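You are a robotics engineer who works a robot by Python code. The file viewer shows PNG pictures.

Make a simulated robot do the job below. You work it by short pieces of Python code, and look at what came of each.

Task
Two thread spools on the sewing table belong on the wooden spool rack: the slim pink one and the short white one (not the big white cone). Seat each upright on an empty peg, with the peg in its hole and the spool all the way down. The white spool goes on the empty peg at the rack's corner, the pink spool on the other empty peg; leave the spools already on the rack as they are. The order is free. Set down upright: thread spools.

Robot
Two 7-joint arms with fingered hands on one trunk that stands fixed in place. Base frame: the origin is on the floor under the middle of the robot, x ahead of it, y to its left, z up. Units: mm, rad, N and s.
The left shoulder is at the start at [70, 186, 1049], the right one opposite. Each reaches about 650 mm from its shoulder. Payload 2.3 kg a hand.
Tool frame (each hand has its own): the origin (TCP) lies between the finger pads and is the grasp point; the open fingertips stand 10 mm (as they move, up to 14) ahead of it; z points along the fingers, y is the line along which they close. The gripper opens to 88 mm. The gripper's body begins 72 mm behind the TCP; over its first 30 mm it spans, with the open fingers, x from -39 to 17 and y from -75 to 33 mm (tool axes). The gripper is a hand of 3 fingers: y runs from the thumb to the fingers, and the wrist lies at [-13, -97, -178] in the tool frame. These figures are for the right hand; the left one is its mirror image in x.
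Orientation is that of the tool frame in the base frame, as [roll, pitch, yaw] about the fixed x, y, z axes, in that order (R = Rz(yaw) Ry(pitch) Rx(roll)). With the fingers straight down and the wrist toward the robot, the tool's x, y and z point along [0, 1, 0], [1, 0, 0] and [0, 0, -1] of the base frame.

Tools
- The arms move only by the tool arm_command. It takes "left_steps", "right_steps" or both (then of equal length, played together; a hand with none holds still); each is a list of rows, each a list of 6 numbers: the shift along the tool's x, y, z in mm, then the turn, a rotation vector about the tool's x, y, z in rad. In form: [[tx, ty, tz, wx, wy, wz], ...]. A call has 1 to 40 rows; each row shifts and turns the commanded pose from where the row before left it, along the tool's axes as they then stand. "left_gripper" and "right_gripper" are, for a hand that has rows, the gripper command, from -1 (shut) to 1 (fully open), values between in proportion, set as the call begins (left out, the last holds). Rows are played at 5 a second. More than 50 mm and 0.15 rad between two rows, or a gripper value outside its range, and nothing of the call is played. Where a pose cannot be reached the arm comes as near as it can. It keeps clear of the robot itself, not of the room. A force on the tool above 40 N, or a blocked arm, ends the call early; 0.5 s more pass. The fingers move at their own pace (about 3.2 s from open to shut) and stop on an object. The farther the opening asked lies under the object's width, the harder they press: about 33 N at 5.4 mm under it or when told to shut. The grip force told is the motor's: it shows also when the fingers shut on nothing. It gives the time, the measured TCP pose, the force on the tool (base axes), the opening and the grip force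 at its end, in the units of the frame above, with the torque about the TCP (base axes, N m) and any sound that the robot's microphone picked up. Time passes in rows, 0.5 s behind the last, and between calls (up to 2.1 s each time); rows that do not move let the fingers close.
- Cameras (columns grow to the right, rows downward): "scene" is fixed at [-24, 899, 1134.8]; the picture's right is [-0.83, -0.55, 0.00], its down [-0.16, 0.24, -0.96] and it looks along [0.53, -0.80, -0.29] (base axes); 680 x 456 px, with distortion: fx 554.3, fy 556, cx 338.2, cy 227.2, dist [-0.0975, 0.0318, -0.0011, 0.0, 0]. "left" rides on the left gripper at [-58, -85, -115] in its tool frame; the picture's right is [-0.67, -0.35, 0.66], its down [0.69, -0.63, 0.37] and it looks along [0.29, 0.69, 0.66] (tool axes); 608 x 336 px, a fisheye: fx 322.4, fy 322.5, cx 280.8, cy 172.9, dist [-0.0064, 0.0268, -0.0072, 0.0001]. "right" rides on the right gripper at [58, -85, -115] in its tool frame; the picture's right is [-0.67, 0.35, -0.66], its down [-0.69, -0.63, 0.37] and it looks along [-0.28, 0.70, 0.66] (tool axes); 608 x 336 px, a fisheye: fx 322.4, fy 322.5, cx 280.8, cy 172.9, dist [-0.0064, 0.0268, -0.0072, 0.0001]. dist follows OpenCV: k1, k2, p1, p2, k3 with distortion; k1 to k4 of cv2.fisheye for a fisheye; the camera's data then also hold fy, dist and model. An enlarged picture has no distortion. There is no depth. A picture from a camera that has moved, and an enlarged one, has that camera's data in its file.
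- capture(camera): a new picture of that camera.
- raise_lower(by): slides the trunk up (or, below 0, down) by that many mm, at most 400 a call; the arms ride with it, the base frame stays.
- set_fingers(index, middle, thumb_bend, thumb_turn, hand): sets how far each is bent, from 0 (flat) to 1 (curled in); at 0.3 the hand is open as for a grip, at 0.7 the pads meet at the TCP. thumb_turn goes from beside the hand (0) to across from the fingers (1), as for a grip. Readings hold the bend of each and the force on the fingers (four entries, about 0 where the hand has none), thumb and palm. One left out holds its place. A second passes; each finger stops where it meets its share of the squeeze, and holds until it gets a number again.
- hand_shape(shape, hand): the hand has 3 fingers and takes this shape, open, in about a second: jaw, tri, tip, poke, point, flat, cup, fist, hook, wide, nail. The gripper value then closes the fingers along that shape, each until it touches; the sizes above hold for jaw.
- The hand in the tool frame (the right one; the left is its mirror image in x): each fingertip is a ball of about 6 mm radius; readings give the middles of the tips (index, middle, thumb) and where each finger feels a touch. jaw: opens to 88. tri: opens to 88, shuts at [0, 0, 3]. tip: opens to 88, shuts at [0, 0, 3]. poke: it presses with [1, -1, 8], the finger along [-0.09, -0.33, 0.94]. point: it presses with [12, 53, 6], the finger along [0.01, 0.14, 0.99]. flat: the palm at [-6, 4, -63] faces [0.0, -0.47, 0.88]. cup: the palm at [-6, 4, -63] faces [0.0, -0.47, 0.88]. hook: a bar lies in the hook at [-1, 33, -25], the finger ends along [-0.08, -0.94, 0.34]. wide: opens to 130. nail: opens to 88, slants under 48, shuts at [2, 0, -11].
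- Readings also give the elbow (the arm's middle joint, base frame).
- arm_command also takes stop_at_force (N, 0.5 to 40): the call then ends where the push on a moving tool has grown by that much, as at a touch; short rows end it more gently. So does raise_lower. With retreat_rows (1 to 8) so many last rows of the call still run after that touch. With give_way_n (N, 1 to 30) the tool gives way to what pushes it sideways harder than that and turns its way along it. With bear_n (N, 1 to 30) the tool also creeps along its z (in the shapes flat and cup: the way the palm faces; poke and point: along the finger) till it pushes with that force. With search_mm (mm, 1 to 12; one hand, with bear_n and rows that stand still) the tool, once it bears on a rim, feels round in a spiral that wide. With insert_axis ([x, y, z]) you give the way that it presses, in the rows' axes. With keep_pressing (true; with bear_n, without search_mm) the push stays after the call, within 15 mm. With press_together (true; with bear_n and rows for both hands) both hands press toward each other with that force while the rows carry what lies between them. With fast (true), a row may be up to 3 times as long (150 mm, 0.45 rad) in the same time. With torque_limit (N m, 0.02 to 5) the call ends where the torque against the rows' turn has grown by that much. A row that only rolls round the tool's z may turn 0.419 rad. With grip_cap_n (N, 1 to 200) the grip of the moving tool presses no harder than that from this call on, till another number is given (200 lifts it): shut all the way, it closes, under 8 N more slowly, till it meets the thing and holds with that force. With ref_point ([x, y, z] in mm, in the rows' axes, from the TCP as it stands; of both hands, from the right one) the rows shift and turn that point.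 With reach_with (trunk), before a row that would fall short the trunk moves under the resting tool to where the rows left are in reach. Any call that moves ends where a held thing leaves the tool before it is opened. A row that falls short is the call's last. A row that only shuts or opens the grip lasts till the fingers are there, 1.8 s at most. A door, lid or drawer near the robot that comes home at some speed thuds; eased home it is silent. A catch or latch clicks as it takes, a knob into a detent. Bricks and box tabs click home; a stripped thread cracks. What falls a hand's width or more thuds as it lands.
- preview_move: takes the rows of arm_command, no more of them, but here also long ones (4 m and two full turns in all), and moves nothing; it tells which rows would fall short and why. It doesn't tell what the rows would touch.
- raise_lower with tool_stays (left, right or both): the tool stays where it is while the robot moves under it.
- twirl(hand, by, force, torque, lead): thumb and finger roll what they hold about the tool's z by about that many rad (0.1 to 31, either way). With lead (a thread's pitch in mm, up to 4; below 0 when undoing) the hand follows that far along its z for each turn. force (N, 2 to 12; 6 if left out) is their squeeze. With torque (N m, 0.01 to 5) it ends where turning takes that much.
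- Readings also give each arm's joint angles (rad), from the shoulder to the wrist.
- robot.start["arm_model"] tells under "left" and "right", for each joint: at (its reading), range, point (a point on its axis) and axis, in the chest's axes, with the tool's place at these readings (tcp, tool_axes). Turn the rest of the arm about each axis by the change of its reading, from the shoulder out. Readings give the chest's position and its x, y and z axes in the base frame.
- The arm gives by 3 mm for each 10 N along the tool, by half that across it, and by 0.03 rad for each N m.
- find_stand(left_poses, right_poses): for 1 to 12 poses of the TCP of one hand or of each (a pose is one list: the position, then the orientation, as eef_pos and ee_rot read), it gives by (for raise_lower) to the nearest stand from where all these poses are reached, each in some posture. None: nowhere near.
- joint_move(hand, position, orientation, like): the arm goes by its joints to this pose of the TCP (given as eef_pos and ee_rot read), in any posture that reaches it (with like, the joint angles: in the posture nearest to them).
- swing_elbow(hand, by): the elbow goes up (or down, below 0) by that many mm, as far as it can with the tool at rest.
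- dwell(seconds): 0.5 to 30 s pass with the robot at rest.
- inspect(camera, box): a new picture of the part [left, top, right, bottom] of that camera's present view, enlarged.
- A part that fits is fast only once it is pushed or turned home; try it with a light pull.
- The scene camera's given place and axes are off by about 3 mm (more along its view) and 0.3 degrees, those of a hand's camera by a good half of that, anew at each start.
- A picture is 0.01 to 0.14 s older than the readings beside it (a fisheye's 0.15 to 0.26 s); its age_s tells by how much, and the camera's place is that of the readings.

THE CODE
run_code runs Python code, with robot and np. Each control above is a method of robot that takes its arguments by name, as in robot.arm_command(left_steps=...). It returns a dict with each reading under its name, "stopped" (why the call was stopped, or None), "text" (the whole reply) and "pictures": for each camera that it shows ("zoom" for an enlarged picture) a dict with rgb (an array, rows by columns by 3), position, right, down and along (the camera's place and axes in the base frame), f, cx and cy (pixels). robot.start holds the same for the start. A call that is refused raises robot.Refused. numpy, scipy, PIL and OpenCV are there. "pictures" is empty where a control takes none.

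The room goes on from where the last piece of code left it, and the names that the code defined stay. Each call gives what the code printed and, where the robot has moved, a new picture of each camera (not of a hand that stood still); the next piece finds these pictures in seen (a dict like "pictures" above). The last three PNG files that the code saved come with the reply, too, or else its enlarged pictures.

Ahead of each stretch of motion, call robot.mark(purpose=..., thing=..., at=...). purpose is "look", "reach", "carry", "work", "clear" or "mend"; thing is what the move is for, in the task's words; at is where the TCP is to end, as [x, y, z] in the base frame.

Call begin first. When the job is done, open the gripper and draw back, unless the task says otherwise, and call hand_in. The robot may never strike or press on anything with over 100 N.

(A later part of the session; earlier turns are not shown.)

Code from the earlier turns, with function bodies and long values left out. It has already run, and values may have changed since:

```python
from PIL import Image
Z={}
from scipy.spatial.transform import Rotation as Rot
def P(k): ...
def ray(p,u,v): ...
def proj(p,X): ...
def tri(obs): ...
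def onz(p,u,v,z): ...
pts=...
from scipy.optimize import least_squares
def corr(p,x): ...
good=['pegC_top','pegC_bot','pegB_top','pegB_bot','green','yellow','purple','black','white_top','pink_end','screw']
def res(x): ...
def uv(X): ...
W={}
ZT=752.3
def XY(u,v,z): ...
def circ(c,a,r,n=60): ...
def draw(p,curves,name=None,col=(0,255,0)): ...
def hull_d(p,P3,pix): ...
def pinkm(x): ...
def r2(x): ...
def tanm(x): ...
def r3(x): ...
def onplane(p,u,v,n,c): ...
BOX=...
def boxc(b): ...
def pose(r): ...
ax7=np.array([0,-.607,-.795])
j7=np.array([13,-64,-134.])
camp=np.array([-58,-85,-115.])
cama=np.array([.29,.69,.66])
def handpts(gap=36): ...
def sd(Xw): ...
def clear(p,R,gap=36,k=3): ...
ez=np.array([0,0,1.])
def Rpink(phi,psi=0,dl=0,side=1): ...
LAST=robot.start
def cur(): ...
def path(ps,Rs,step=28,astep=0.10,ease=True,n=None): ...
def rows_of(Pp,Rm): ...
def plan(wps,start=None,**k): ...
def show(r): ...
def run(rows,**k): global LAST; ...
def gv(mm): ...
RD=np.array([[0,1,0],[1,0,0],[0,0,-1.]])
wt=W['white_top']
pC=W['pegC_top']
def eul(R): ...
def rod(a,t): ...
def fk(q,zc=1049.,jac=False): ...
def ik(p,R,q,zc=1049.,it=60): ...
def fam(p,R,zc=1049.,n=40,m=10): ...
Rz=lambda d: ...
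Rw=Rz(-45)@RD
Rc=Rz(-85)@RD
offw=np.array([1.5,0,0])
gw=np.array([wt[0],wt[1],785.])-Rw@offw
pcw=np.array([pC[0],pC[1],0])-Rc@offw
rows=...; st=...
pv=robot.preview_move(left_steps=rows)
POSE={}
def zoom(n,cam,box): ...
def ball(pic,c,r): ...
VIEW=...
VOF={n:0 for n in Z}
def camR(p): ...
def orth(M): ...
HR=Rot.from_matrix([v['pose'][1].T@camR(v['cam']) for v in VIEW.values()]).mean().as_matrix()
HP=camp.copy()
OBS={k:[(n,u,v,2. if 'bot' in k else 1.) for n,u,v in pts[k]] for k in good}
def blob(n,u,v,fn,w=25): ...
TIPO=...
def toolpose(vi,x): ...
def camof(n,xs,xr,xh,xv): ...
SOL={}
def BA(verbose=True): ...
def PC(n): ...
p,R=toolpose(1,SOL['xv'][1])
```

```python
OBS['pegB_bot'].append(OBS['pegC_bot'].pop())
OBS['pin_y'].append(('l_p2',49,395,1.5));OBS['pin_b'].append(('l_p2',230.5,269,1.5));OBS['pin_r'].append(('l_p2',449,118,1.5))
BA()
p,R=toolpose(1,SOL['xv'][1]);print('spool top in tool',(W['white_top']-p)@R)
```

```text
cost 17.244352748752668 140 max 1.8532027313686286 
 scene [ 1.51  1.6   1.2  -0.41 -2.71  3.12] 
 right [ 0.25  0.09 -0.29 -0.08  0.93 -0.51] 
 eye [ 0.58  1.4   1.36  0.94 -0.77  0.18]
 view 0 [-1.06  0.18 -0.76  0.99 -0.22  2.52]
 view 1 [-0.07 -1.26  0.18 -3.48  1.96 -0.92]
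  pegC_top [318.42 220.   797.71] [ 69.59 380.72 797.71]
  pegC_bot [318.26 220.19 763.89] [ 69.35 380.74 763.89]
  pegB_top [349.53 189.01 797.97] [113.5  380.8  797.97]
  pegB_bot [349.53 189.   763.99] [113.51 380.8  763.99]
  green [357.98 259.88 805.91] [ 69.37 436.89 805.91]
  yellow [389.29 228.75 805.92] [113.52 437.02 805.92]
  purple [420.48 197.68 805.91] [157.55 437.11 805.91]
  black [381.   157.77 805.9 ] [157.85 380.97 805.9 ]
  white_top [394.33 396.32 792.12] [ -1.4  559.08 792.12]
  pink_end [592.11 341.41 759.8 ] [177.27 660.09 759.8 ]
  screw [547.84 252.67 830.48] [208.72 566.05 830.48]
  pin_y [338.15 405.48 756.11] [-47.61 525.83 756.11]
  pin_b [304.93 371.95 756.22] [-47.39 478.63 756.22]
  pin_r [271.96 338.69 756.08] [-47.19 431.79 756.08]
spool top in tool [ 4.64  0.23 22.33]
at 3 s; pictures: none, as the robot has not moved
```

```python
p,R=cur();d=np.array([2.9,0.2,31.3])
robot.mark(purpose='reach',thing='short white spool',at=[float(a) for a in p+R@d])
run([[2.0,0.2,10,0,0,0],[0.9,0,11,0,0,0],[0,0,7,0,0,0],[0,0,3.3,0,0,0]],left_gripper=gv(40))
run([[0]*6],left_gripper=-1,grip_cap_n=18)
print(LAST['text'])
```

```text
stopped: None t 4.7
   left_eef_pos [392.6, 393.8, 783.7]
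   left_ee_rot [-3.138, 0.0, 0.79]
   left_force [-0.5, -1.1, 0.0]
   left_wrist_torque [0.01, 0.02, -0.01]
   left_finger_gap 39.2
   left_grip_force 0.0
   left_bend [0.52, 0.52, 0.53, 1.0]
   left_finger forces [0.0, 0.1, 0.0, 0.1, 0.1, 0.0]
   left_fingertips [[-4.6, 25.9, 2.8], [8.9, 25.5, 3.4], [0.0, -27.2, 2.8]]
   left_joint angles [1.93, 0.572, -0.623, 1.175, -1.909, 1.157, 0.826]
   left_elbow [251.1, 319.7, 1096.5]
   chest position [3.9, 2.1, 1049.3]
stopped: None t 6.6
   left_eef_pos [392.6, 393.7, 783.7]
   left_ee_rot [-3.138, 0.0, 0.79]
   left_force [-0.4, -0.4, 0.6]
   left_wrist_torque [0.03, -0.03, -0.03]
   left_finger_gap 18.7
   left_grip_force 13.0
   left_bend [0.64, 0.61, 0.61, 1.0]
   left_finger forces [6.3, 4.3, 0.0, 0.0, 10.7, 0.0]
   left_fingertips [[-4.2, 12.2, 2.9], [9.3, 14.8, 3.5], [-1.6, -16.1, 2.6]]
   left_joint angles [1.93, 0.572, -0.623, 1.175, -1.909, 1.159, 0.827]
   left_elbow [251.1, 319.7, 1096.5]
   chest position [3.9, 2.1, 1049.3]
   left_mean force [0.05, 0.09, 0.11]
   left_touch [[-3.0, 10.2, 3.2], [8.6, 11.1, 2.7], [0.5, -11.6, 1.6]]
   right_mean force [-0.04, -0.12, 0.0]
time_s: 6.6
left_eef_pos: [392.6, 393.7, 783.7]
left_ee_rot: [-3.138, 0.0, 0.79]
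left_force: [-0.4, -0.4, 0.6]
left_mean force: [0.05, 0.09, 0.11]
left_wrist_torque: [0.03, -0.03, -0.03]
left_finger_gap: 18.7
left_grip_force: 13.0
left_shape: jaw
left_bend: [0.64, 0.61, 0.61, 1.0]
left_finger forces: [6.3, 4.3, 0.0, 0.0, 10.7, 0.0]
left_fingertips: [[-4.2, 12.2, 2.9], [9.3, 14.8, 3.5], [-1.6, -16.1, 2.6]]
left_touch: [[-3.0, 10.2, 3.2], [8.6, 11.1, 2.7], [0.5, -11.6, 1.6]]
left_joint angles: [1.93, 0.572, -0.623, 1.175, -1.909, 1.159, 0.827]
left_elbow: [251.1, 319.7, 1096.5]
right_eef_pos: [322.0, 63.9, 967.3]
right_ee_rot: [-3.139, 0.002, 1.57]
right_force: [-0.2, -0.7, -0.4]
right_mean force: [-0.04, -0.12, 0.0]
right_wrist_torque: [-0.04, 0.02, 0.02]
right_finger_gap: 87.9
right_grip_force: 0.2
right_shape: jaw
right_bend: [0.3, 0.3, 0.3, 0.97]
right_finger forces: [0.0, 0.0, 0.0, 0.0, 0.0, 0.0]
right_fingertips: [[5.5, 48.4, 0.8], [-9.1, 50.5, 2.1], [0.0, -50.1, 0.7]]
right_joint angles: [2.47, -0.059, 1.321, 1.89, 1.735, 1.246, -1.25]
right_elbow: [217.3, -150.0, 1222.5]
left joints allow a turn about the tool's z of: [0.524, -2.094]
trunk travel left (down, up): [-607.0, 233.0]
chest position: [3.9, 2.1, 1049.3]
chest axes: [[1.0, 0.0, -0.0043], [0.0, 1.0, -0.0032], [0.0043, 0.0032, 1.0]]
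at 7 s; pictures: scene, left
```

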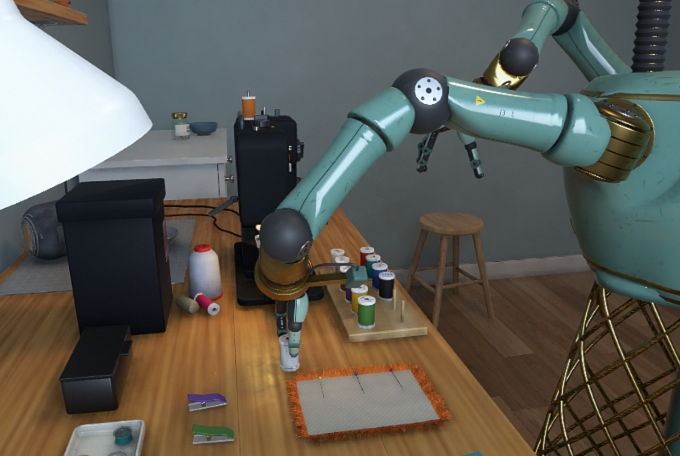

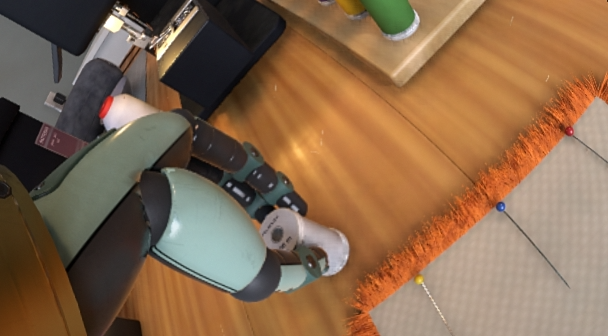

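```python
def newview():
    i=max(VIEW)+1;VIEW[i]=dict(pose=cur(),tips=np.array(LAST['left_fingertips']));return i
def zoom(n,cam,box):
    Z[n]=robot.inspect(camera=cam,box=[int(b) for b in box]);VOF[n]=max(VIEW);return P(n)
p,R=cur();pC=W['pegC_top']
pcw=np.array([pC[0],pC[1],0])-Rc@[1.7,-0.5,0]
Pp,Rm=plan([(p+[-2,-3,35],R),(pcw+[8,55,858],Rz(-76)@RD),(pcw+[0,0,858],Rc)],step=26)
robot.mark(purpose='carry',thing='short white spool',at=[float(a) for a in pcw+[0,0,797.6]])
run(rows_of(Pp,Rm));print(Pp[-1],eul(Rc))
newview()
zoom('l_w3','left',[245,185,405,325]);zoom('s_w3','scene',[350,255,450,335]);zoom('r_w3','right',[0,95,110,195])
print(P('r_w3')['position'],camR(P('r_w3'))-camR(P('r_rack')))
```

```text
stopped: stopped in row 12 (left hand): the held thing left the tool; the commanded pose is now the measured one t 9.6
   left_eef_pos [314.7, 218.9, 859.0]
   left_ee_rot [-3.139, -0.005, 0.082]
   left_force [-0.2, 0.3, -0.6]
   left_wrist_torque [0.0, -0.01, 0.04]
   left_finger_gap 5.4
   left_grip_force 0.0
   left_bend [0.7, 0.7, 0.69, 1.0]
   left_finger forces [0.1, 0.1, 0.1, 0.0, 0.1, 0.0]
   left_fingertips [[-5.1, 6.6, 1.9], [10.0, 6.8, 2.1], [0.0, -3.7, 0.7]]
   left_joint angles [2.436, 0.089, -0.536, 2.004, -2.138, 1.108, 0.37]
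   left_elbow [232.8, 217.8, 1207.9]
   chest position [4.8, 2.8, 1048.9]
[316.77 219.36 858.  ] [3.141592653589793, 0.0, 0.08726646259971638]
[ 238.4  121.1 1082.3] [[ 0. -0. -0.]
 [ 0. -0. -0.]
 [ 0.  0. -0.]]
at 10 s; pictures: scene, left, 037_zoom.png, 038_zoom.png, 039_zoom.png
```

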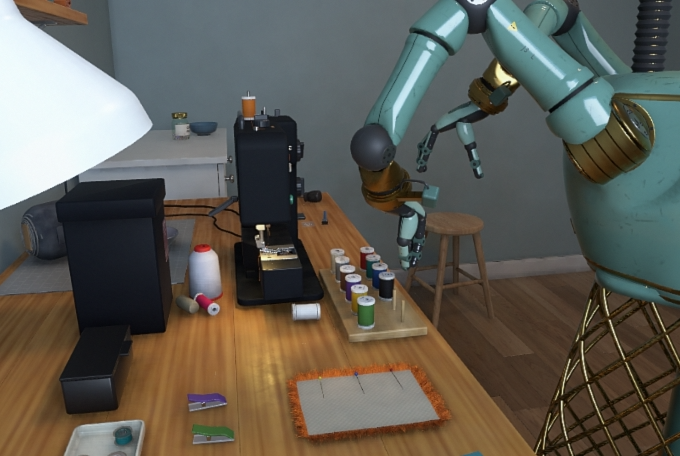

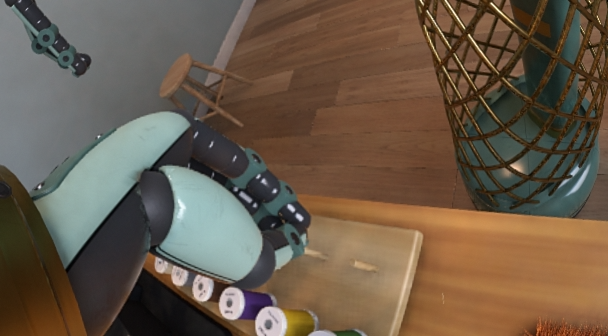

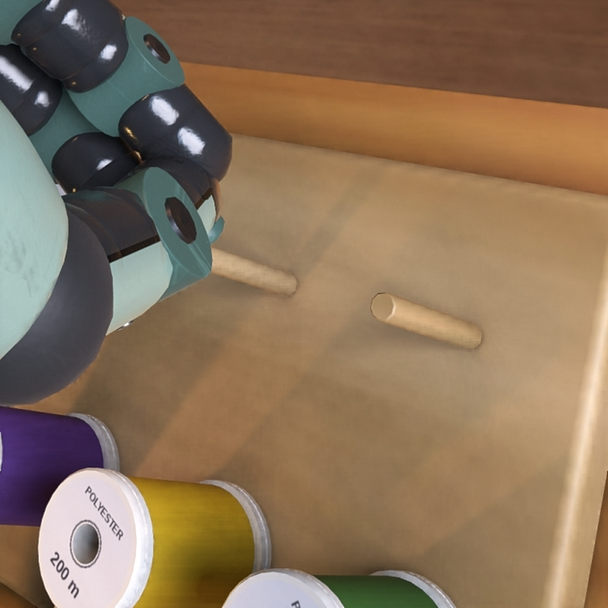

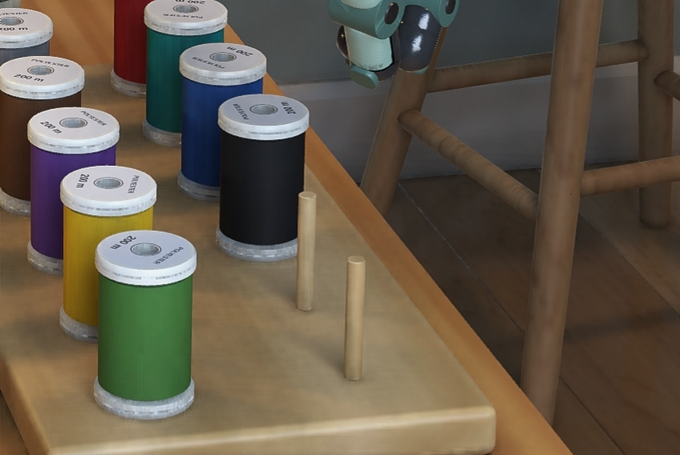

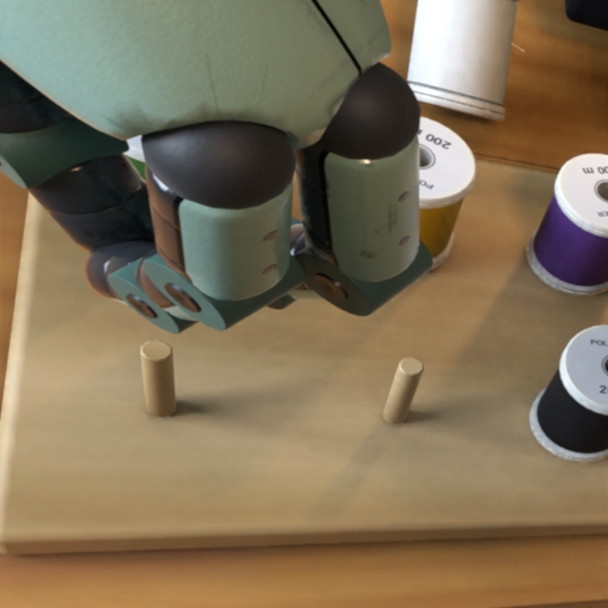

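```python
print(LAST['text'])
zoom('s_w4','scene',[270,285,345,335]);zoom('r_w4','right',[25,20,115,110])
c=robot.capture(camera='right');Image.fromarray(c['pictures']['right']['rgb']).save('r.png');print(c['text'])
Image.fromarray(P('s_w4')['rgb']).save('a.png');Image.fromarray(P('r_w4')['rgb']).save('b.png')
```

```text
time_s: 9.6
left_eef_pos: [314.7, 218.9, 859.0]
left_ee_rot: [-3.139, -0.005, 0.082]
left_force: [-0.2, 0.3, -0.6]
left_wrist_torque: [0.0, -0.01, 0.04]
left_finger_gap: 5.4
left_grip_force: 0.0
left_shape: jaw
left_bend: [0.7, 0.7, 0.69, 1.0]
left_finger forces: [0.1, 0.1, 0.1, 0.0, 0.1, 0.0]
left_fingertips: [[-5.1, 6.6, 1.9], [10.0, 6.8, 2.1], [0.0, -3.7, 0.7]]
left_joint angles: [2.436, 0.089, -0.536, 2.004, -2.138, 1.108, 0.37]
left_elbow: [232.8, 217.8, 1207.9]
right_eef_pos: [322.4, 63.6, 967.0]
right_ee_rot: [-3.139, 0.002, 1.57]
right_force: [0.1, 0.2, 0.1]
right_wrist_torque: [-0.04, 0.0, 0.01]
right_finger_gap: 87.9
right_grip_force: 0.2
right_shape: jaw
right_bend: [0.3, 0.3, 0.3, 0.97]
right_finger forces: [0.0, 0.0, 0.0, 0.0, 0.0, 0.0]
right_fingertips: [[5.5, 48.4, 0.8], [-9.1, 50.5, 2.1], [0.0, -50.1, 0.7]]
right_joint angles: [2.468, -0.065, 1.321, 1.883, 1.735, 1.248, -1.253]
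right_elbow: [213.5, -149.3, 1221.6]
left joints allow a turn about the tool's z of: [1.745, -1.047]
trunk travel left (down, up): [-607.0, 233.0]
chest position: [4.8, 2.8, 1048.9]
chest axes: [[1.0, 0.0, -0.0041], [0.0, 1.0, -0.0019], [0.0041, 0.0019, 1.0]]
stopped in row 12 (left hand): the held thing left the tool; the commanded pose is now the measured one
taken
at 10 s; pictures: r.png, a.png, b.png
```

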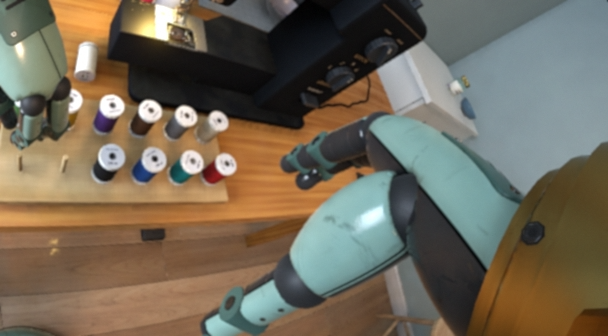

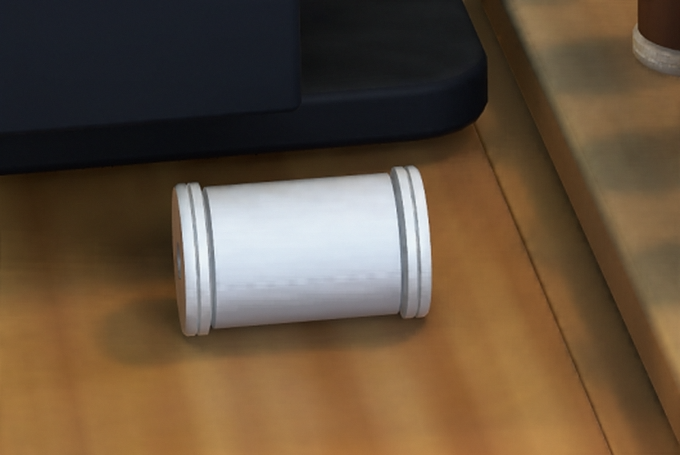

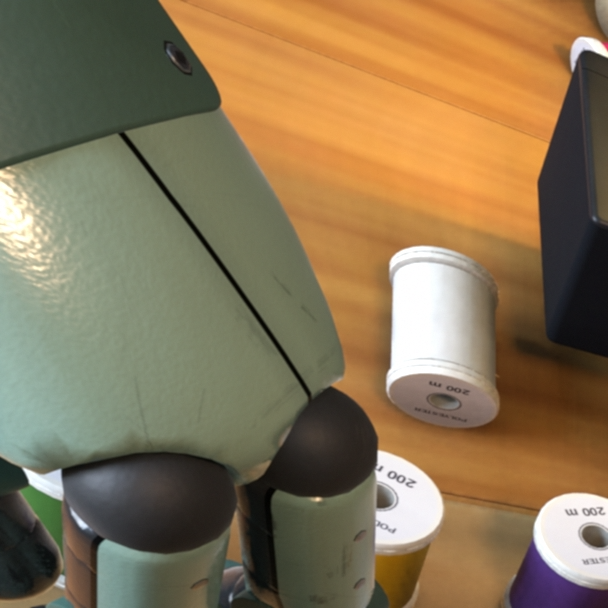

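```python
import os
print(sorted(f for f in os.listdir('.') if f.endswith('left.png')))
OBS['pegC_top']+=[('l_w3',382,307,1.5),('s_w3',356,259.5,1.5)];OBS['pegC_bot']+=[('l_w3',473,336,3)];OBS['pegB_bot']+=[('l_w3',289,284,3)];OBS['yellow']+=[('l_w3',86,544,1.5)]
BA()
ZT=W['white_top'][2]-42.1
def wm(x):
    c=XY(x[0],x[1],x[2]);a=XY(np.cos(x[3]),np.sin(x[3]),0)
    return c,a,circ(c+a*.5,a,x[5],120),circ(c+a*(x[4]-.5),a,x[5],120)
def r4(x):
    c,a,c1,c2=wm(x);r=list(proj(PC('r_w4'),c)[0]-[443,401])+list(proj(PC('s_w4'),c+a*x[4])[0]-[179,260])
    r+=hull_d(PC('s_w4'),np.vstack([c1,c2]),[(171,225),(431,270),(182,183),(412,166),(193,336),(420,317)])
    r+=hull_d(PC('r_w4'),np.vstack([c1,c2]),[(386,384),(500,406),(462,428),(388,268),(498,293),(425,246)])
    return r
s4=least_squares(r4,[125,503,763,1.57,42,12.7],diff_step=1e-4,x_scale=[1,1,1,.02,1,1]);print(s4.x,s4.cost,ZT)
wc,wa,c1,c2=wm(s4.x);print(wc,wa)
f=[f for f in sorted(os.listdir('.')) if f.endswith('left.png')]
```

```text
[]
cost 18.286462091295654 156 max 1.838545534874197 
 scene [ 1.83  1.56  1.31 -0.47 -2.91  3.42] 
 right [ 0.57  0.66 -0.08  0.59  0.77 -0.25] 
 eye [ 0.67  1.56  1.56  0.66 -0.86  0.13]
 view 0 [-0.93  0.75 -0.37  0.87 -0.27  2.62]
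 view 1 [ 0.04 -0.7   0.71 -3.52  2.08 -0.87]
 view 2 [-0.65 -1.47 -1.13 -0.8  -0.08 -0.09]
  pegC_top [318.7  220.7  798.27] [ 69.3  381.41 798.27]
  pegC_bot [318.47 220.91 764.45] [ 68.99 381.4  764.45]
  pegB_top [349.77 189.74 798.51] [113.16 381.49 798.51]
  pegB_bot [349.75 189.74 764.57] [113.15 381.48 764.57]
  green [358.2  260.54 806.45] [ 69.06 437.52 806.45]
  yellow [389.5  229.45 806.46] [113.17 437.66 806.46]
  purple [420.66 198.4  806.45] [157.16 437.74 806.45]
  black [381.22 158.53 806.44] [157.47 381.66 806.44]
  white_top [394.51 396.82 792.64] [ -1.63 559.55 792.64]
  pink_end [592.14 342.   760.38] [176.87 660.54 760.38]
  screw [547.9  253.36 831.  ] [208.27 566.57 831.  ]
  pin_y [338.4  405.95 756.65] [-47.77 526.33 756.65]
  pin_b [305.21 372.45 756.76] [-47.54 479.18 756.76]
  pin_r [272.28 339.22 756.61] [-47.33 432.39 756.61]
[133.57 502.34 763.15   1.57  42.02  13.23] 43.64303803189755 750.5361903764204
[449.66 260.76 763.15] [0.71 0.71 0.  ]
at 10 s; pictures: none, as the robot has not moved
```

```python
robot.mark(purpose='mend',thing='short white spool',at=[float(a) for a in wc+wa*11])
LAST=robot.hand_shape(shape='tip',hand='left');show(LAST)
newview()
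zoom('s_t','scene',[355,170,465,285]);zoom('r_t','right',[0,20,130,190]);zoom('l_t','left',[140,100,380,336])
```

```text
stopped: None t 10.8
   left_eef_pos [314.7, 219.0, 859.0]
   left_ee_rot [-3.141, -0.005, 0.082]
   left_force [-0.2, -0.8, -0.9]
   left_wrist_torque [0.02, 0.0, 0.0]
   left_finger_gap 82.3
   left_grip_force 0.0
   left_bend [0.31, 0.92, 0.33, 0.99]
   left_finger forces [0.0, 0.0, 0.0, 0.1, 0.0, 0.0]
   left_fingertips [[-1.1, 48.5, 1.5], [6.6, -3.9, -38.1], [0.6, -45.3, 2.2]]
   left_joint angles [2.436, 0.089, -0.538, 2.004, -2.138, 1.108, 0.37]
   left_elbow [232.8, 217.8, 1207.9]
   chest position [4.7, 2.9, 1048.9]
at 11 s; pictures: scene, left, 045_zoom.png, 046_zoom.png, 047_zoom.png
```

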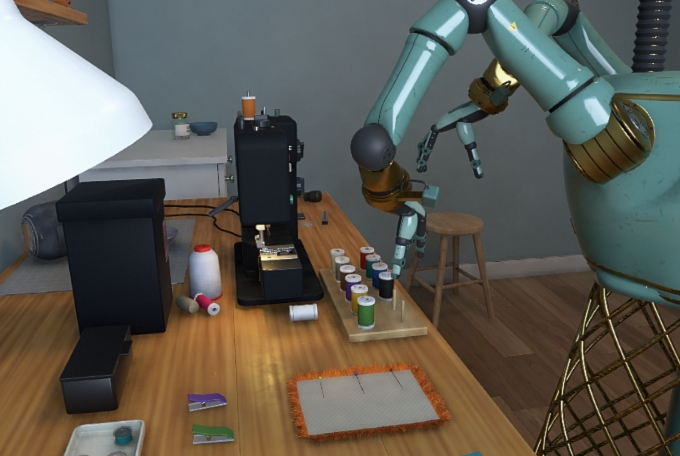

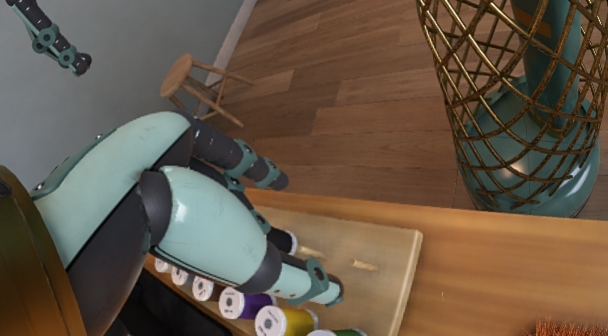

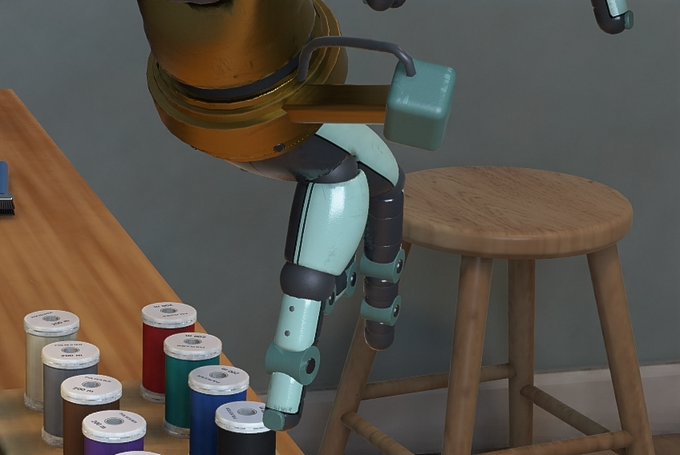

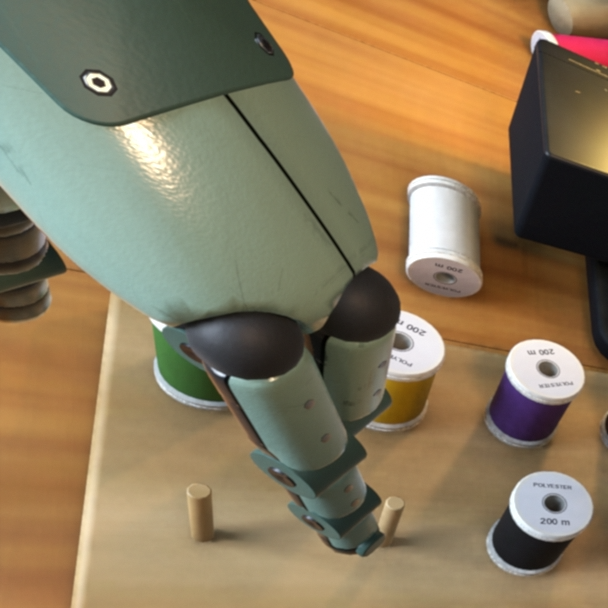

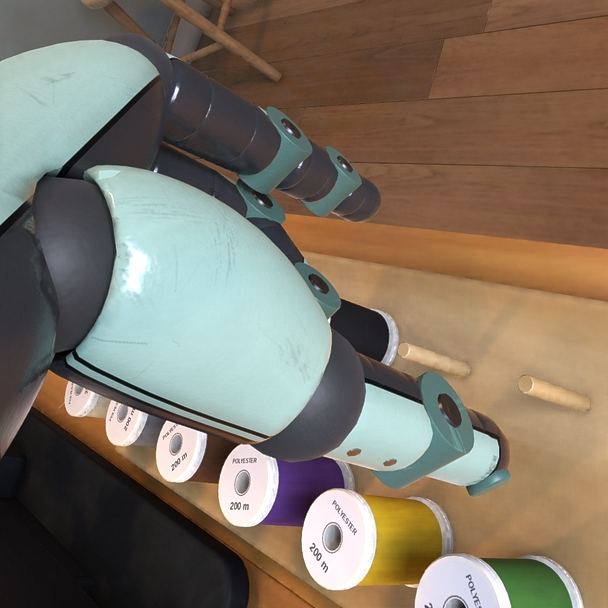

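```python
print('t9.6',uv(onz(PC('r_w4'),443,401,763.3)),'t10.8',uv(onz(PC('r_t'),446,278,763.3)))
def wcen():
    pic=robot.capture(camera='scene')['pictures']['scene'];im=pic['rgb'].astype(int)
    m=(im.min(2)>150);m[:295]=0;m[362:]=0;m[:,:255]=0;m[:,330:]=0
    yy,xx=np.nonzero(m);return uv(onz(corr(pic,SOL['xs']),xx.mean(),yy.mean(),763.3)),len(xx)
print(wcen())
for i in range(2):
    LAST=robot.dwell(seconds=0.7);print(LAST['time_s'],wcen())
print(LAST['left_fingertips'])
zoom('r_w5','right',[25,20,115,110]);zoom('s_w5','scene',[265,290,340,340])
```

```text
t9.6 [133.43 502.88 763.3 ] t10.8 [133.7  502.69 763.3 ]
(array([139.45, 521.63, 763.3 ]), 302)
11.5 (array([139.45, 521.55, 763.3 ]), 302)
12.2 (array([139.41, 521.67, 763.3 ]), 302)
[[0.2, 49.3, 1.5], [7.3, -3.2, -39.1], [-0.2, -50.1, 1.1]]
at 12 s; pictures: scene, 054_zoom.png, 055_zoom.png
```

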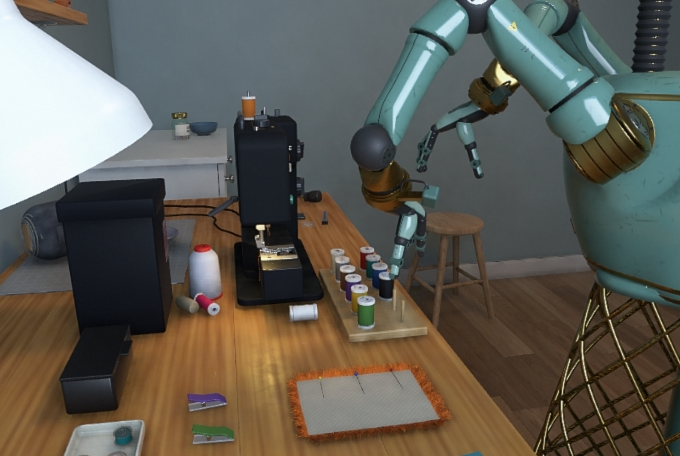

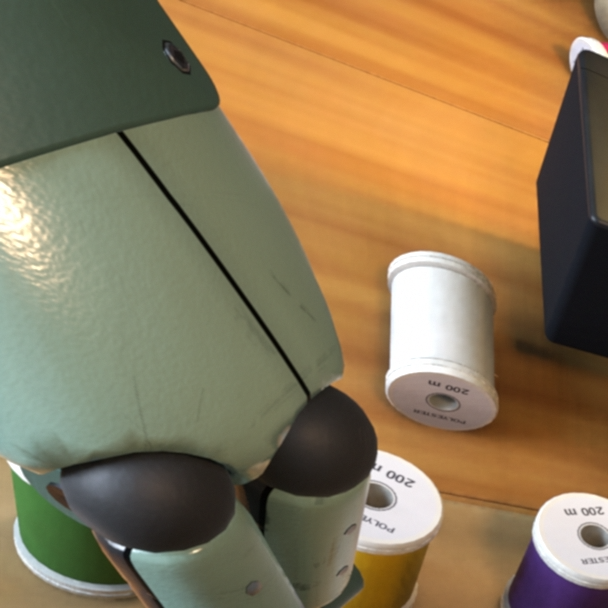

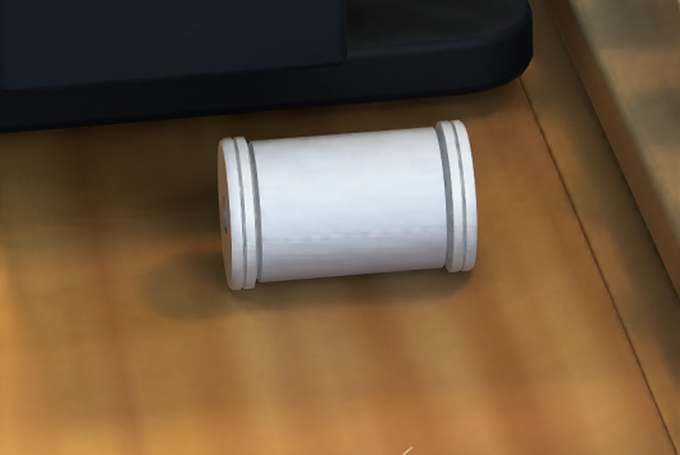

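```python
def r4(x):
    c,a,c1,c2=wm(x);r=list(proj(PC('r_w5'),c)[0]-[442,402])+list(proj(PC('s_w5'),c+a*x[4])[0]-[226,214])
    r+=hull_d(PC('s_w5'),np.vstack([c1,c2]),[(218,175),(478,225),(232,137),(456,120),(242,290),(464,271)])
    r+=hull_d(PC('r_w5'),np.vstack([c1,c2]),[(385,386),(498,408),(460,430),(387,272),(496,297),(425,251)])
    return r
s4=least_squares(r4,[133,503,763,1.57,42,12.7],diff_step=1e-4,x_scale=[1,1,1,.02,1,1]);print(s4.x,np.degrees(s4.x[3]),s4.cost,ZT)
wc,wa,c1,c2=wm(s4.x);print(wc,wa)
SOL['xv'][3]=SOL['xv'][2]
p,R=toolpose(3,SOL['xv'][3])
for nm,(a,b),xt in [('mpip',(262,200),5),('mdip',(318,281),3),('ipip',(290,126),-13),('idip',(344,163),-8),('tip',(448,408),-8)]:
    X=onplane(PC('l_t'),a,b,R[:,0],p@R[:,0]+xt);print(nm,(X-p)@R)
for k,o in dict(bed_fl=pts['bed_fl'],bed_frb=[('s_w5',346,64),('l_mid',488,357),('r_w5',546,338)],cone_top=pts['cone_top'],btn=[('s_mid',531,70),('l_mid',380,128),('r_mid',388,168)]).items():
    X,e=tri([(PC(n),u,v) for n,u,v in o]);W[k]=X;print(k,X,e,uv(X))
sh=np.array([-0.3,3.2,-1.9])
BOX={k:tuple((a+s_,b+s_) for (a,b),s_ in zip(v,sh)) for k,v in BOX.items()}
BOX['bed']=((156,540),(519,583),(774,831))
CYL={'cone':(W['cone_top'],30,841)}
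for i in range(6):
    CYL['a%d'%i]=(XY(69.1+44*i,437.6,0),13,806.5)
    CYL['b%d'%i]=(XY(69.2+44*i,381.5,0),13,806.5) if i>1 else (XY(69.2+44*i,381.5,0),2.5,798.5)
BOX['table']=((-500,800),(325,1000),(700,ZT))
def handpts(gap=36):
    h=gap/2+6;S=[];N=[]
    def add(n,p,r): S.append([*p,r]);N.append(n)
    def seg(n,a,b,ra,rb,k=4):
        for t in np.linspace(0,1,k): add(n,np.array(a)*(1-t)+np.array(b)*t,ra*(1-t)+rb*t)
    k=(h-6)/44
    ti=(0,-17-29*k,-17);tm=(0,-24-14*k,-45)
    seg('thumb',(0,-h,2),ti,6.5,10);seg('thumb',ti,tm,10,11);seg('thumb',tm,(0,-30,-75),11,15)
    d=(-2,17+36*k,-5-7*k);pp=(-6,29+21*k,-28-8*k)
    seg('index',(0,h,3),d,6,8);seg('index',d,pp,8,8);seg('index',pp,(-12,23,-68),8,9)
    seg('middle',(14,23,-68),(11,22,-28),9,8.5);seg('middle',(11,22,-28),(9,-2,-25),8.5,8);seg('middle',(9,-2,-25),(7,-3,-39),8,6)
    for x in (-6,10,26): seg('palm',(x,18,-76),(x,-40,-102),12,15,6)
    for s_,r in [(-35,26),(-28,34),(-18,34),(-8,34)]:
        for q in circ(j7+ax7*s_,ax7,r,25): add('cuff',q,0)
    seg('wrist',j7,j7+ax7*55,29,31,5)
    add('cam',camp-10*cama,20);seg('cam',camp-10*cama,j7-ax7*18,8,8,6)
    return np.array(S),N
def Rg(a,phi,psi=0,dl=0,side=1):
    phi,psi,dl=np.radians([phi,psi,dl]);n=np.cross(ez,a)
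    y=side*n;z=np.sin(phi)*a-np.cos(phi)*ez;R=np.stack([np.cross(y,z),y,z],1)
    return Rot.from_rotvec(ez*dl).as_matrix()@Rot.from_rotvec(-a*psi*side).as_matrix()@R
def Rup(at,yaz):
    # tool orientation with the in-hand spool axis 'at' (label -> foot) straight down and tool y at azimuth yaz
    at=at/np.linalg.norm(at);yt=np.array([0,1.,0]);yt=yt-at*(yt@at);yt/=np.linalg.norm(yt)
    yw=np.array([np.cos(np.radians(yaz)),np.sin(np.radians(yaz)),0])
    return np.stack([-ez,yw,np.cross(-ez,yw)],1)@np.stack([at,yt,np.cross(at,yt)],1).T
qn=np.array(LAST['left_joint angles'])
for phi in (35,40,45,50,55):
  for psi in (0,8):
    R=Rg(wa,phi,psi,0,-1);p=wc+wa*11-R[:,2]*2.5;print(phi,psi,clear(p,R,38,5),ik(p,R,qn))
  at=R.T@wa
  for yaz in (-15,0,15,30,45):
    R2=Rup(at,yaz);p=np.r_[W['pegC_top'][:2],764.5+31]-R2[:,2]*2.5;print('     place',yaz,clear(p,R2,36,3),ik(p,R2,qn),ik(p+[0,0,50],R2,qn)[0][3].round(2))
```

```text
[133.25 501.8  763.02   1.56  42.28  13.03] 89.50462378613153 17.01121603887638 750.5361903764204
[449.05 260.6  763.02] [0.71 0.7  0.  ]
mpip [  5.    29.76 -23.23]
mdip [  3.     5.33 -18.  ]
ipip [-13.    31.18 -30.07]
idip [-8.   40.66 -3.66]
tip [ -8.   -31.49 -13.66]
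bed_fl [521.95 299.86 828.7 ] [0.18 0.18] [157.04 581.11 828.7 ]
bed_frb [477.67 257.75 779.76] [0.44 0.49 0.92] [155.51 520.02 779.76]
cone_top [663.24 294.18 840.62] [0.81 0.81] [260.97 677.   840.62]
btn [531.18 213.55 922.43] [0.75 0.62 0.96] [224.6  526.61 922.43]
35 0 [(5, 'a2', 'index'), (6, 'bed', 'index'), (6, 'table', 'index'), (13, 'a1', 'thumb'), (21, 'rack', 'index')] (array([ 2.01,  0.18, -0.24,  1.9 , -0.55,  0.82, -0.62]), True)
35 8 [(3, 'table', 'index'), (4, 'a2', 'index'), (6, 'bed', 'middle'), (15, 'a1', 'thumb'), (16, 'rack', 'index')] (array([ 2.02, -0.01, -0.31,  1.87, -0.54,  0.69, -0.49]), True)
     place -15 [(-4, 'a0', 'middle'), (12, 'a1', 'index'), (15, 'b0', 'thumb')] (array([ 1.88,  0.55, -0.47,  1.7 , -1.75,  1.41,  1.27]), True) 1.84
     place 0 [(-2, 'a0', 'middle'), (15, 'b0', 'thumb'), (16, 'a1', 'index')] (array([ 1.96,  0.65, -0.47,  1.94, -1.57,  1.31,  1.12]), True) 2.08
     place 15 [(0, 'a0', 'index'), (15, 'b0', 'thumb'), (21, 'a1', 'index')] (array([ 2.03,  0.79, -0.44,  2.15, -1.35,  1.23,  0.92]), True) 2.3
     place 30 [(0, 'a0', 'index'), (15, 'b0', 'thumb'), (24, 'rack', 'index')] (array([ 2.07,  1.  , -0.35,  2.34, -1.09,  1.2 ,  0.63]), True) 2.51
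     place 45 [(4, 'a0', 'index'), (15, 'b0', 'thumb'), (24, 'rack', 'index')] (array([ 1.86,  1.36,  0.02,  2.48, -0.84,  1.22,  0.21]), True) 2.51
40 0 [(-1, 'a2', 'index'), (6, 'bed', 'index'), (6, 'table', 'index'), (7, 'a1', 'thumb'), (14, 'b0', 'cam')] (array([ 1.98,  0.13, -0.23,  1.94, -0.43,  0.93, -0.74]), True)
40 8 [(-1, 'a2', 'index'), (3, 'table', 'index'), (8, 'a1', 'thumb'), (9, 'bed', 'index'), (14, 'rack', 'index')] (array([ 1.98, -0.06, -0.31,  1.92, -0.39,  0.79, -0.62]), True)
     place -15 [(-2, 'a0', 'middle'), (13, 'a1', 'index'), (15, 'b0', 'thumb')] (array([ 1.95,  0.52, -0.5 ,  1.79, -1.72,  1.34,  1.19]), True) 1.91
     place 0 [(-2, 'a0', 'middle'), (15, 'b0', 'thumb'), (16, 'a1', 'index')] (array([ 2.03,  0.61, -0.5 ,  2.01, -1.52,  1.24,  1.05]), True) 2.14
     place 15 [(2, 'a0', 'index'), (15, 'b0', 'thumb'), (21, 'a1', 'index')] (array([ 2.1 ,  0.75, -0.47,  2.22, -1.28,  1.17,  0.84]), True) 2.36
     place 30 [(0, 'a0', 'index'), (15, 'b0', 'thumb'), (24, 'rack', 'index')] (array([ 2.13,  0.95, -0.37,  2.4 , -0.98,  1.17,  0.55]), True) 2.51
     place 45 [(4, 'a0', 'index'), (15, 'b0', 'thumb'), (24, 'rack', 'index')] (array([ 1.96,  1.24, -0.06,  2.51, -0.7 ,  1.29,  0.18]), False) 2.51
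45 0 [(-5, 'a2', 'index'), (0, 'a1', 'thumb'), (6, 'bed', 'index'), (6, 'table', 'index'), (8, 'b0', 'cam')] (array([ 1.94,  0.1 , -0.22,  1.97, -0.32,  1.04, -0.84]), True)
45 8 [(-7, 'a2', 'palm'), (2, 'a1', 'thumb'), (3, 'table', 'index'), (9, 'b0', 'cam'), (9, 'bed', 'index')] (array([ 1.95, -0.09, -0.31,  1.95, -0.26,  0.89, -0.73]), True)
     place -15 [(-1, 'a0', 'middle'), (14, 'a1', 'index'), (15, 'b0', 'thumb')] (array([ 2.01,  0.49, -0.52,  1.87, -1.68,  1.26,  1.11]), True) 1.98
     place 0 [(-1, 'a0', 'middle'), (15, 'b0', 'thumb'), (16, 'a1', 'index')] (array([ 2.09,  0.58, -0.51,  2.08, -1.47,  1.16,  0.97]), True) 2.2
     place 15 [(3, 'a0', 'index'), (15, 'b0', 'thumb'), (21, 'a1', 'index')] (array([ 2.16,  0.71, -0.48,  2.28, -1.19,  1.11,  0.75]), True) 2.41
     place 30 [(1, 'a0', 'index'), (15, 'b0', 'thumb'), (24, 'rack', 'index')] (array([ 2.17,  0.88, -0.38,  2.45, -0.86,  1.16,  0.47]), True) 2.51
     place 45 [(4, 'a0', 'index'), (15, 'b0', 'thumb'), (24, 'rack', 'index')] (array([ 2.01,  1.1 , -0.09,  2.51, -0.55,  1.34,  0.18]), False) 2.51
50 0 [(-10, 'a2', 'palm'), (-6, 'a1', 'thumb'), (6, 'b0', 'cam'), (6, 'table', 'index'), (7, 'bed', 'index')] (array([ 1.89,  0.08, -0.2 ,  1.98, -0.23,  1.14, -0.93]), True)
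50 8 [(-13, 'a2', 'palm'), (-4, 'a1', 'thumb'), (3, 'b0', 'cam'), (3, 'table', 'index'), (8, 'rack', 'index')] (array([ 1.91, -0.12, -0.3 ,  1.97, -0.15,  0.99, -0.84]), True)
     place -15 [(2, 'a0', 'middle'), (15, 'b0', 'thumb'), (16, 'a1', 'index')] (array([ 2.07,  0.46, -0.53,  1.95, -1.64,  1.18,  1.03]), True) 2.05
     place 0 [(1, 'a0', 'middle'), (15, 'b0', 'thumb'), (17, 'a1', 'index')] (array([ 2.15,  0.55, -0.52,  2.15, -1.4 ,  1.09,  0.88]), True) 2.26
     place 15 [(4, 'a0', 'index'), (15, 'b0', 'thumb'), (21, 'a1', 'index')] (array([ 2.21,  0.67, -0.48,  2.34, -1.09,  1.06,  0.66]), True) 2.46
     place 30 [(2, 'a0', 'index'), (15, 'b0', 'thumb'), (24, 'rack', 'index')] (array([ 2.2 ,  0.8 , -0.36,  2.5 , -0.73,  1.15,  0.41]), True) 2.51
     place 45 [(4, 'a0', 'index'), (15, 'b0', 'thumb'), (24, 'rack', 'index')] (array([ 2.06,  0.96, -0.09,  2.51, -0.4 ,  1.38,  0.21]), False) 2.51
55 0 [(-15, 'a2', 'palm'), (-12, 'a1', 'thumb'), (0, 'rack', 'cam'), (3, 'a0', 'palm'), (6, 'table', 'index')] (array([ 1.84,  0.07, -0.18,  1.98, -0.15,  1.25, -1.02]), True)
55 8 [(-18, 'a2', 'palm'), (-10, 'a1', 'thumb'), (3, 'b0', 'cam'), (3, 'table', 'index'), (5, 'rack', 'index')] (array([ 1.86, -0.13, -0.28,  1.98, -0.06,  1.1 , -0.94]), True)
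     place -15 [(4, 'a0', 'middle'), (15, 'b0', 'thumb'), (17, 'a1', 'index')] (array([ 2.13,  0.43, -0.54,  2.03, -1.58,  1.1 ,  0.94]), True) 2.12
     place 0 [(3, 'a0', 'middle'), (15, 'b0', 'thumb'), (17, 'a1', 'index')] (array([ 2.21,  0.52, -0.52,  2.22, -1.31,  1.02,  0.78]), True) 2.32
     place 15 [(6, 'a0', 'index'), (15, 'b0', 'thumb'), (20, 'a1', 'index')] (array([ 2.25,  0.62, -0.46,  2.4 , -0.97,  1.02,  0.56]), True) 2.51
     place 30 [(2, 'a0', 'index'), (15, 'b0', 'thumb'), (24, 'rack', 'index')] (array([ 2.22,  0.71, -0.33,  2.51, -0.59,  1.15,  0.37]), False) 2.51
     place 45 [(4, 'a0', 'index'), (15, 'b0', 'thumb'), (24, 'rack', 'index')] (array([ 2.1 ,  0.81, -0.08,  2.51, -0.24,  1.39,  0.25]), False) 2.51
at 12 s; pictures: none, as the robot has not moved
```

```python
newview();SOL['xv'][4]=SOL['xv'][2]
zoom('l_t2','left',[180,110,390,336]);zoom('s_t2','scene',[370,190,450,285]);zoom('r_t2','right',[0,60,110,190])
p,R=toolpose(4,SOL['xv'][4]);S,N=handpts(88)
for n in ['l_t2','s_t2','r_t2']:
    pic=PC(n);draw(pic,[ball(pic,p+R@s_[:3],s_[3]) for i,(s_,nm) in enumerate(zip(S,N)) if nm in('thumb','index','middle') and i%4 in(0,3)],n+'.png')
for phi in (20,25,30):
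  for psi in (0,):
    R=Rg(wa,phi,psi,0,-1);p=wc+wa*10-R[:,2]*2.5;print(phi,psi,clear(p,R,36,5))
  at=R.T@wa
  for yaz in (-120,-90,-75,-60,-45,-30,0,20,45,60,75,90,110):
    R2=Rup(at,yaz);p=np.r_[W['pegC_top'][:2],764.5+32]-R2[:,2]*2.5;q,ok=ik(p,R2,qn);print('     place',yaz,clear(p,R2,32,2),q,ok,(p+R2@[13,-97,-178]).round())
```

```text
20 0 [(-1, 'bed', 'middle'), (6, 'table', 'index'), (23, 'a2', 'index'), (27, 'rack', 'index'), (30, 'a1', 'thumb')]
     place -120 [(-20, 'b2', 'palm'), (-16, 'bed', 'wrist')] [ 1.39 -0.01 -0.45  0.45 -2.73  1.88  1.29] False [518. 218. 846.]
     place -90 [(-8, 'a0', 'thumb'), (-5, 'a2', 'palm')] [ 1.38  0.25 -0.28  0.48 -2.48  1.9   1.59] False [493. 318. 846.]
     place -75 [(-10, 'a1', 'palm'), (-8, 'a0', 'thumb')] [ 1.36  0.37 -0.17  0.49 -2.36  1.93  1.72] False [462. 359. 846.]
     place -60 [(-11, 'a1', 'middle'), (-3, 'a0', 'thumb')] [ 1.27  0.46 -0.12  0.41 -2.17  2.01  1.88] False [421. 392. 846.]
     place -45 [(-4, 'a0', 'middle'), (-1, 'a1', 'middle')] [ 1.39  0.48 -0.3   0.77 -1.96  1.91  1.75] True [373. 412. 846.]
     place -30 [(-11, 'a0', 'middle'), (5, 'a1', 'index')] [ 1.54  0.54 -0.33  1.14 -1.89  1.76  1.61] True [322. 420. 846.]
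     place 0 [(-4, 'a0', 'middle'), (13, 'b0', 'thumb')] [ 1.73  0.74 -0.33  1.7  -1.66  1.51  1.33] True [222. 395. 846.]
     place 20 [(-3, 'a0', 'index'), (13, 'b0', 'thumb')] [ 1.79  0.94 -0.26  2.01 -1.45  1.4   1.05] True [168. 351. 846.]
     place 45 [(6, 'a0', 'index'), (13, 'b0', 'thumb')] [ 1.49  1.16  0.15  2.28 -1.11  1.51  0.63] True [127. 275. 846.]
     place 60 [(12, 'a0', 'index'), (13, 'b0', 'thumb')] [ 2.38  2.17 -0.4   2.37 -1.14  1.   -0.01] True [119. 224. 846.]
     place 75 [(13, 'b0', 'thumb'), (19, 'a0', 'index')] [ 2.5   2.49 -0.51  2.37 -1.17  1.2  -0.25] True [125. 172. 846.]
     place 90 [(13, 'b0', 'thumb'), (24, 'a0', 'index')] [ 2.81  2.57 -0.83  2.3  -1.19  1.67 -0.28] True [145. 124. 846.]
     place 110 [(13, 'b0', 'thumb'), (17, 'b1', 'thumb')] [ 1.35 -0.4  -0.56  1.38 -2.86  1.38  1.19] False [188.  70. 846.]
25 0 [(2, 'bed', 'middle'), (6, 'table', 'index'), (16, 'a2', 'index'), (25, 'a1', 'thumb'), (25, 'rack', 'index')]
     place -120 [(-12, 'b2', 'palm'), (-7, 'a2', 'palm')] [ 1.4  -0.   -0.43  0.44 -2.71  1.9   1.27] False [514. 220. 861.]
     place -90 [(-5, 'a0', 'thumb'), (-5, 'a2', 'palm')] [ 1.4   0.25 -0.27  0.47 -2.48  1.92  1.56] False [488. 318. 861.]
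     place -75 [(-11, 'a1', 'palm'), (-4, 'a0', 'thumb')] [ 1.37  0.37 -0.18  0.49 -2.36  1.95  1.69] False [457. 358. 861.]
     place -60 [(-6, 'a1', 'middle'), (-1, 'a0', 'middle')] [ 1.3   0.43 -0.25  0.44 -2.09  2.01  1.8 ] False [417. 389. 861.]
     place -45 [(-3, 'a0', 'middle'), (0, 'a1', 'middle')] [ 1.51  0.46 -0.36  0.93 -2.    1.83  1.63] True [370. 409. 861.]
     place -30 [(-9, 'a0', 'middle'), (8, 'a1', 'index')] [ 1.63  0.52 -0.38  1.25 -1.9   1.68  1.53] True [319. 416. 861.]
     place 0 [(-4, 'a0', 'middle'), (13, 'b0', 'thumb')] [ 1.82  0.71 -0.39  1.79 -1.64  1.44  1.26] True [222. 390. 861.]
     place 20 [(-2, 'a0', 'index'), (13, 'b0', 'thumb')] [ 1.89  0.91 -0.33  2.08 -1.4   1.34  0.98] True [170. 346. 861.]
     place 45 [(6, 'a0', 'index'), (13, 'b0', 'thumb')] [ 1.48  1.38  0.31  2.35 -1.09  1.25  0.43] True [131. 272. 861.]
     place 60 [(12, 'a0', 'index'), (13, 'b0', 'thumb')] [ 2.37  2.17 -0.35  2.44 -0.99  1.02 -0.18] True [124. 221. 861.]
     place 75 [(13, 'b0', 'thumb'), (19, 'a0', 'index')] [ 2.53  2.46 -0.52  2.44 -1.04  1.27 -0.39] True [130. 171. 861.]
     place 90 [(13, 'b0', 'thumb'), (24, 'a0', 'index')] [ 2.84  2.57 -0.82  2.36 -1.1   1.72 -0.39] True [150. 124. 861.]
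     place 110 [(13, 'b0', 'thumb'), (17, 'b1', 'thumb')] [ 1.98 -0.4  -0.17  1.67 -2.86  0.94  0.78] False [193.  72. 861.]
30 0 [(5, 'bed', 'middle'), (6, 'table', 'index'), (10, 'a2', 'index'), (19, 'a1', 'thumb'), (22, 'rack', 'index')]
     place -120 [(-12, 'head', 'wrist'), (-5, 'b2', 'palm')] [ 1.41  0.01 -0.39  0.43 -2.7   1.92  1.24] False [508. 223. 875.]
     place -90 [(-3, 'a0', 'thumb'), (-1, 'a2', 'palm')] [ 1.41  0.25 -0.25  0.47 -2.47  1.94  1.53] False [482. 318. 875.]
     place -75 [(-5, 'a1', 'palm'), (-1, 'a0', 'thumb')] [ 1.38  0.36 -0.2   0.45 -2.32  2.01  1.66] False [451. 357. 875.]
     place -60 [(-3, 'a1', 'palm'), (2, 'a0', 'middle')] [ 1.47  0.38 -0.37  0.73 -2.1   1.9   1.61] True [411. 386. 875.]
     place -45 [(0, 'a0', 'middle'), (2, 'a1', 'middle')] [ 1.6   0.43 -0.4   1.07 -2.01  1.74  1.53] True [365. 404. 875.]
     place -30 [(-7, 'a0', 'middle'), (10, 'a1', 'index')] [ 1.71  0.5  -0.42  1.36 -1.9   1.61  1.44] True [316. 410. 875.]
     place 0 [(-4, 'a0', 'middle'), (13, 'b0', 'thumb')] [ 1.9   0.68 -0.43  1.86 -1.61  1.38  1.19] True [222. 384. 875.]
     place 20 [(0, 'a0', 'index'), (13, 'b0', 'thumb')] [ 1.98  0.88 -0.38  2.15 -1.34  1.28  0.91] True [172. 341. 875.]
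     place 45 [(6, 'a0', 'index'), (13, 'b0', 'thumb')] [ 1.69  1.4   0.16  2.42 -0.97  1.21  0.3 ] True [135. 267. 875.]
     place 60 [(12, 'a0', 'index'), (13, 'b0', 'thumb')] [ 2.4   2.14 -0.36  2.5  -0.84  1.09 -0.33] True [129. 218. 875.]
     place 75 [(13, 'b0', 'thumb'), (19, 'a0', 'index')] [ 2.58  2.45 -0.53  2.5  -0.93  1.35 -0.52] True [136. 169. 875.]
     place 90 [(13, 'b0', 'thumb'), (24, 'a0', 'index')] [ 2.89  2.57 -0.82  2.41 -1.01  1.79 -0.5 ] True [156. 124. 875.]
     place 110 [(13, 'b0', 'thumb'), (17, 'b1', 'thumb')] [ 2.3  -0.4   0.01  1.92 -2.86  0.67  0.49] False [199.  74. 875.]
at 12 s; pictures: l_t2.png, s_t2.png, r_t2.png
```

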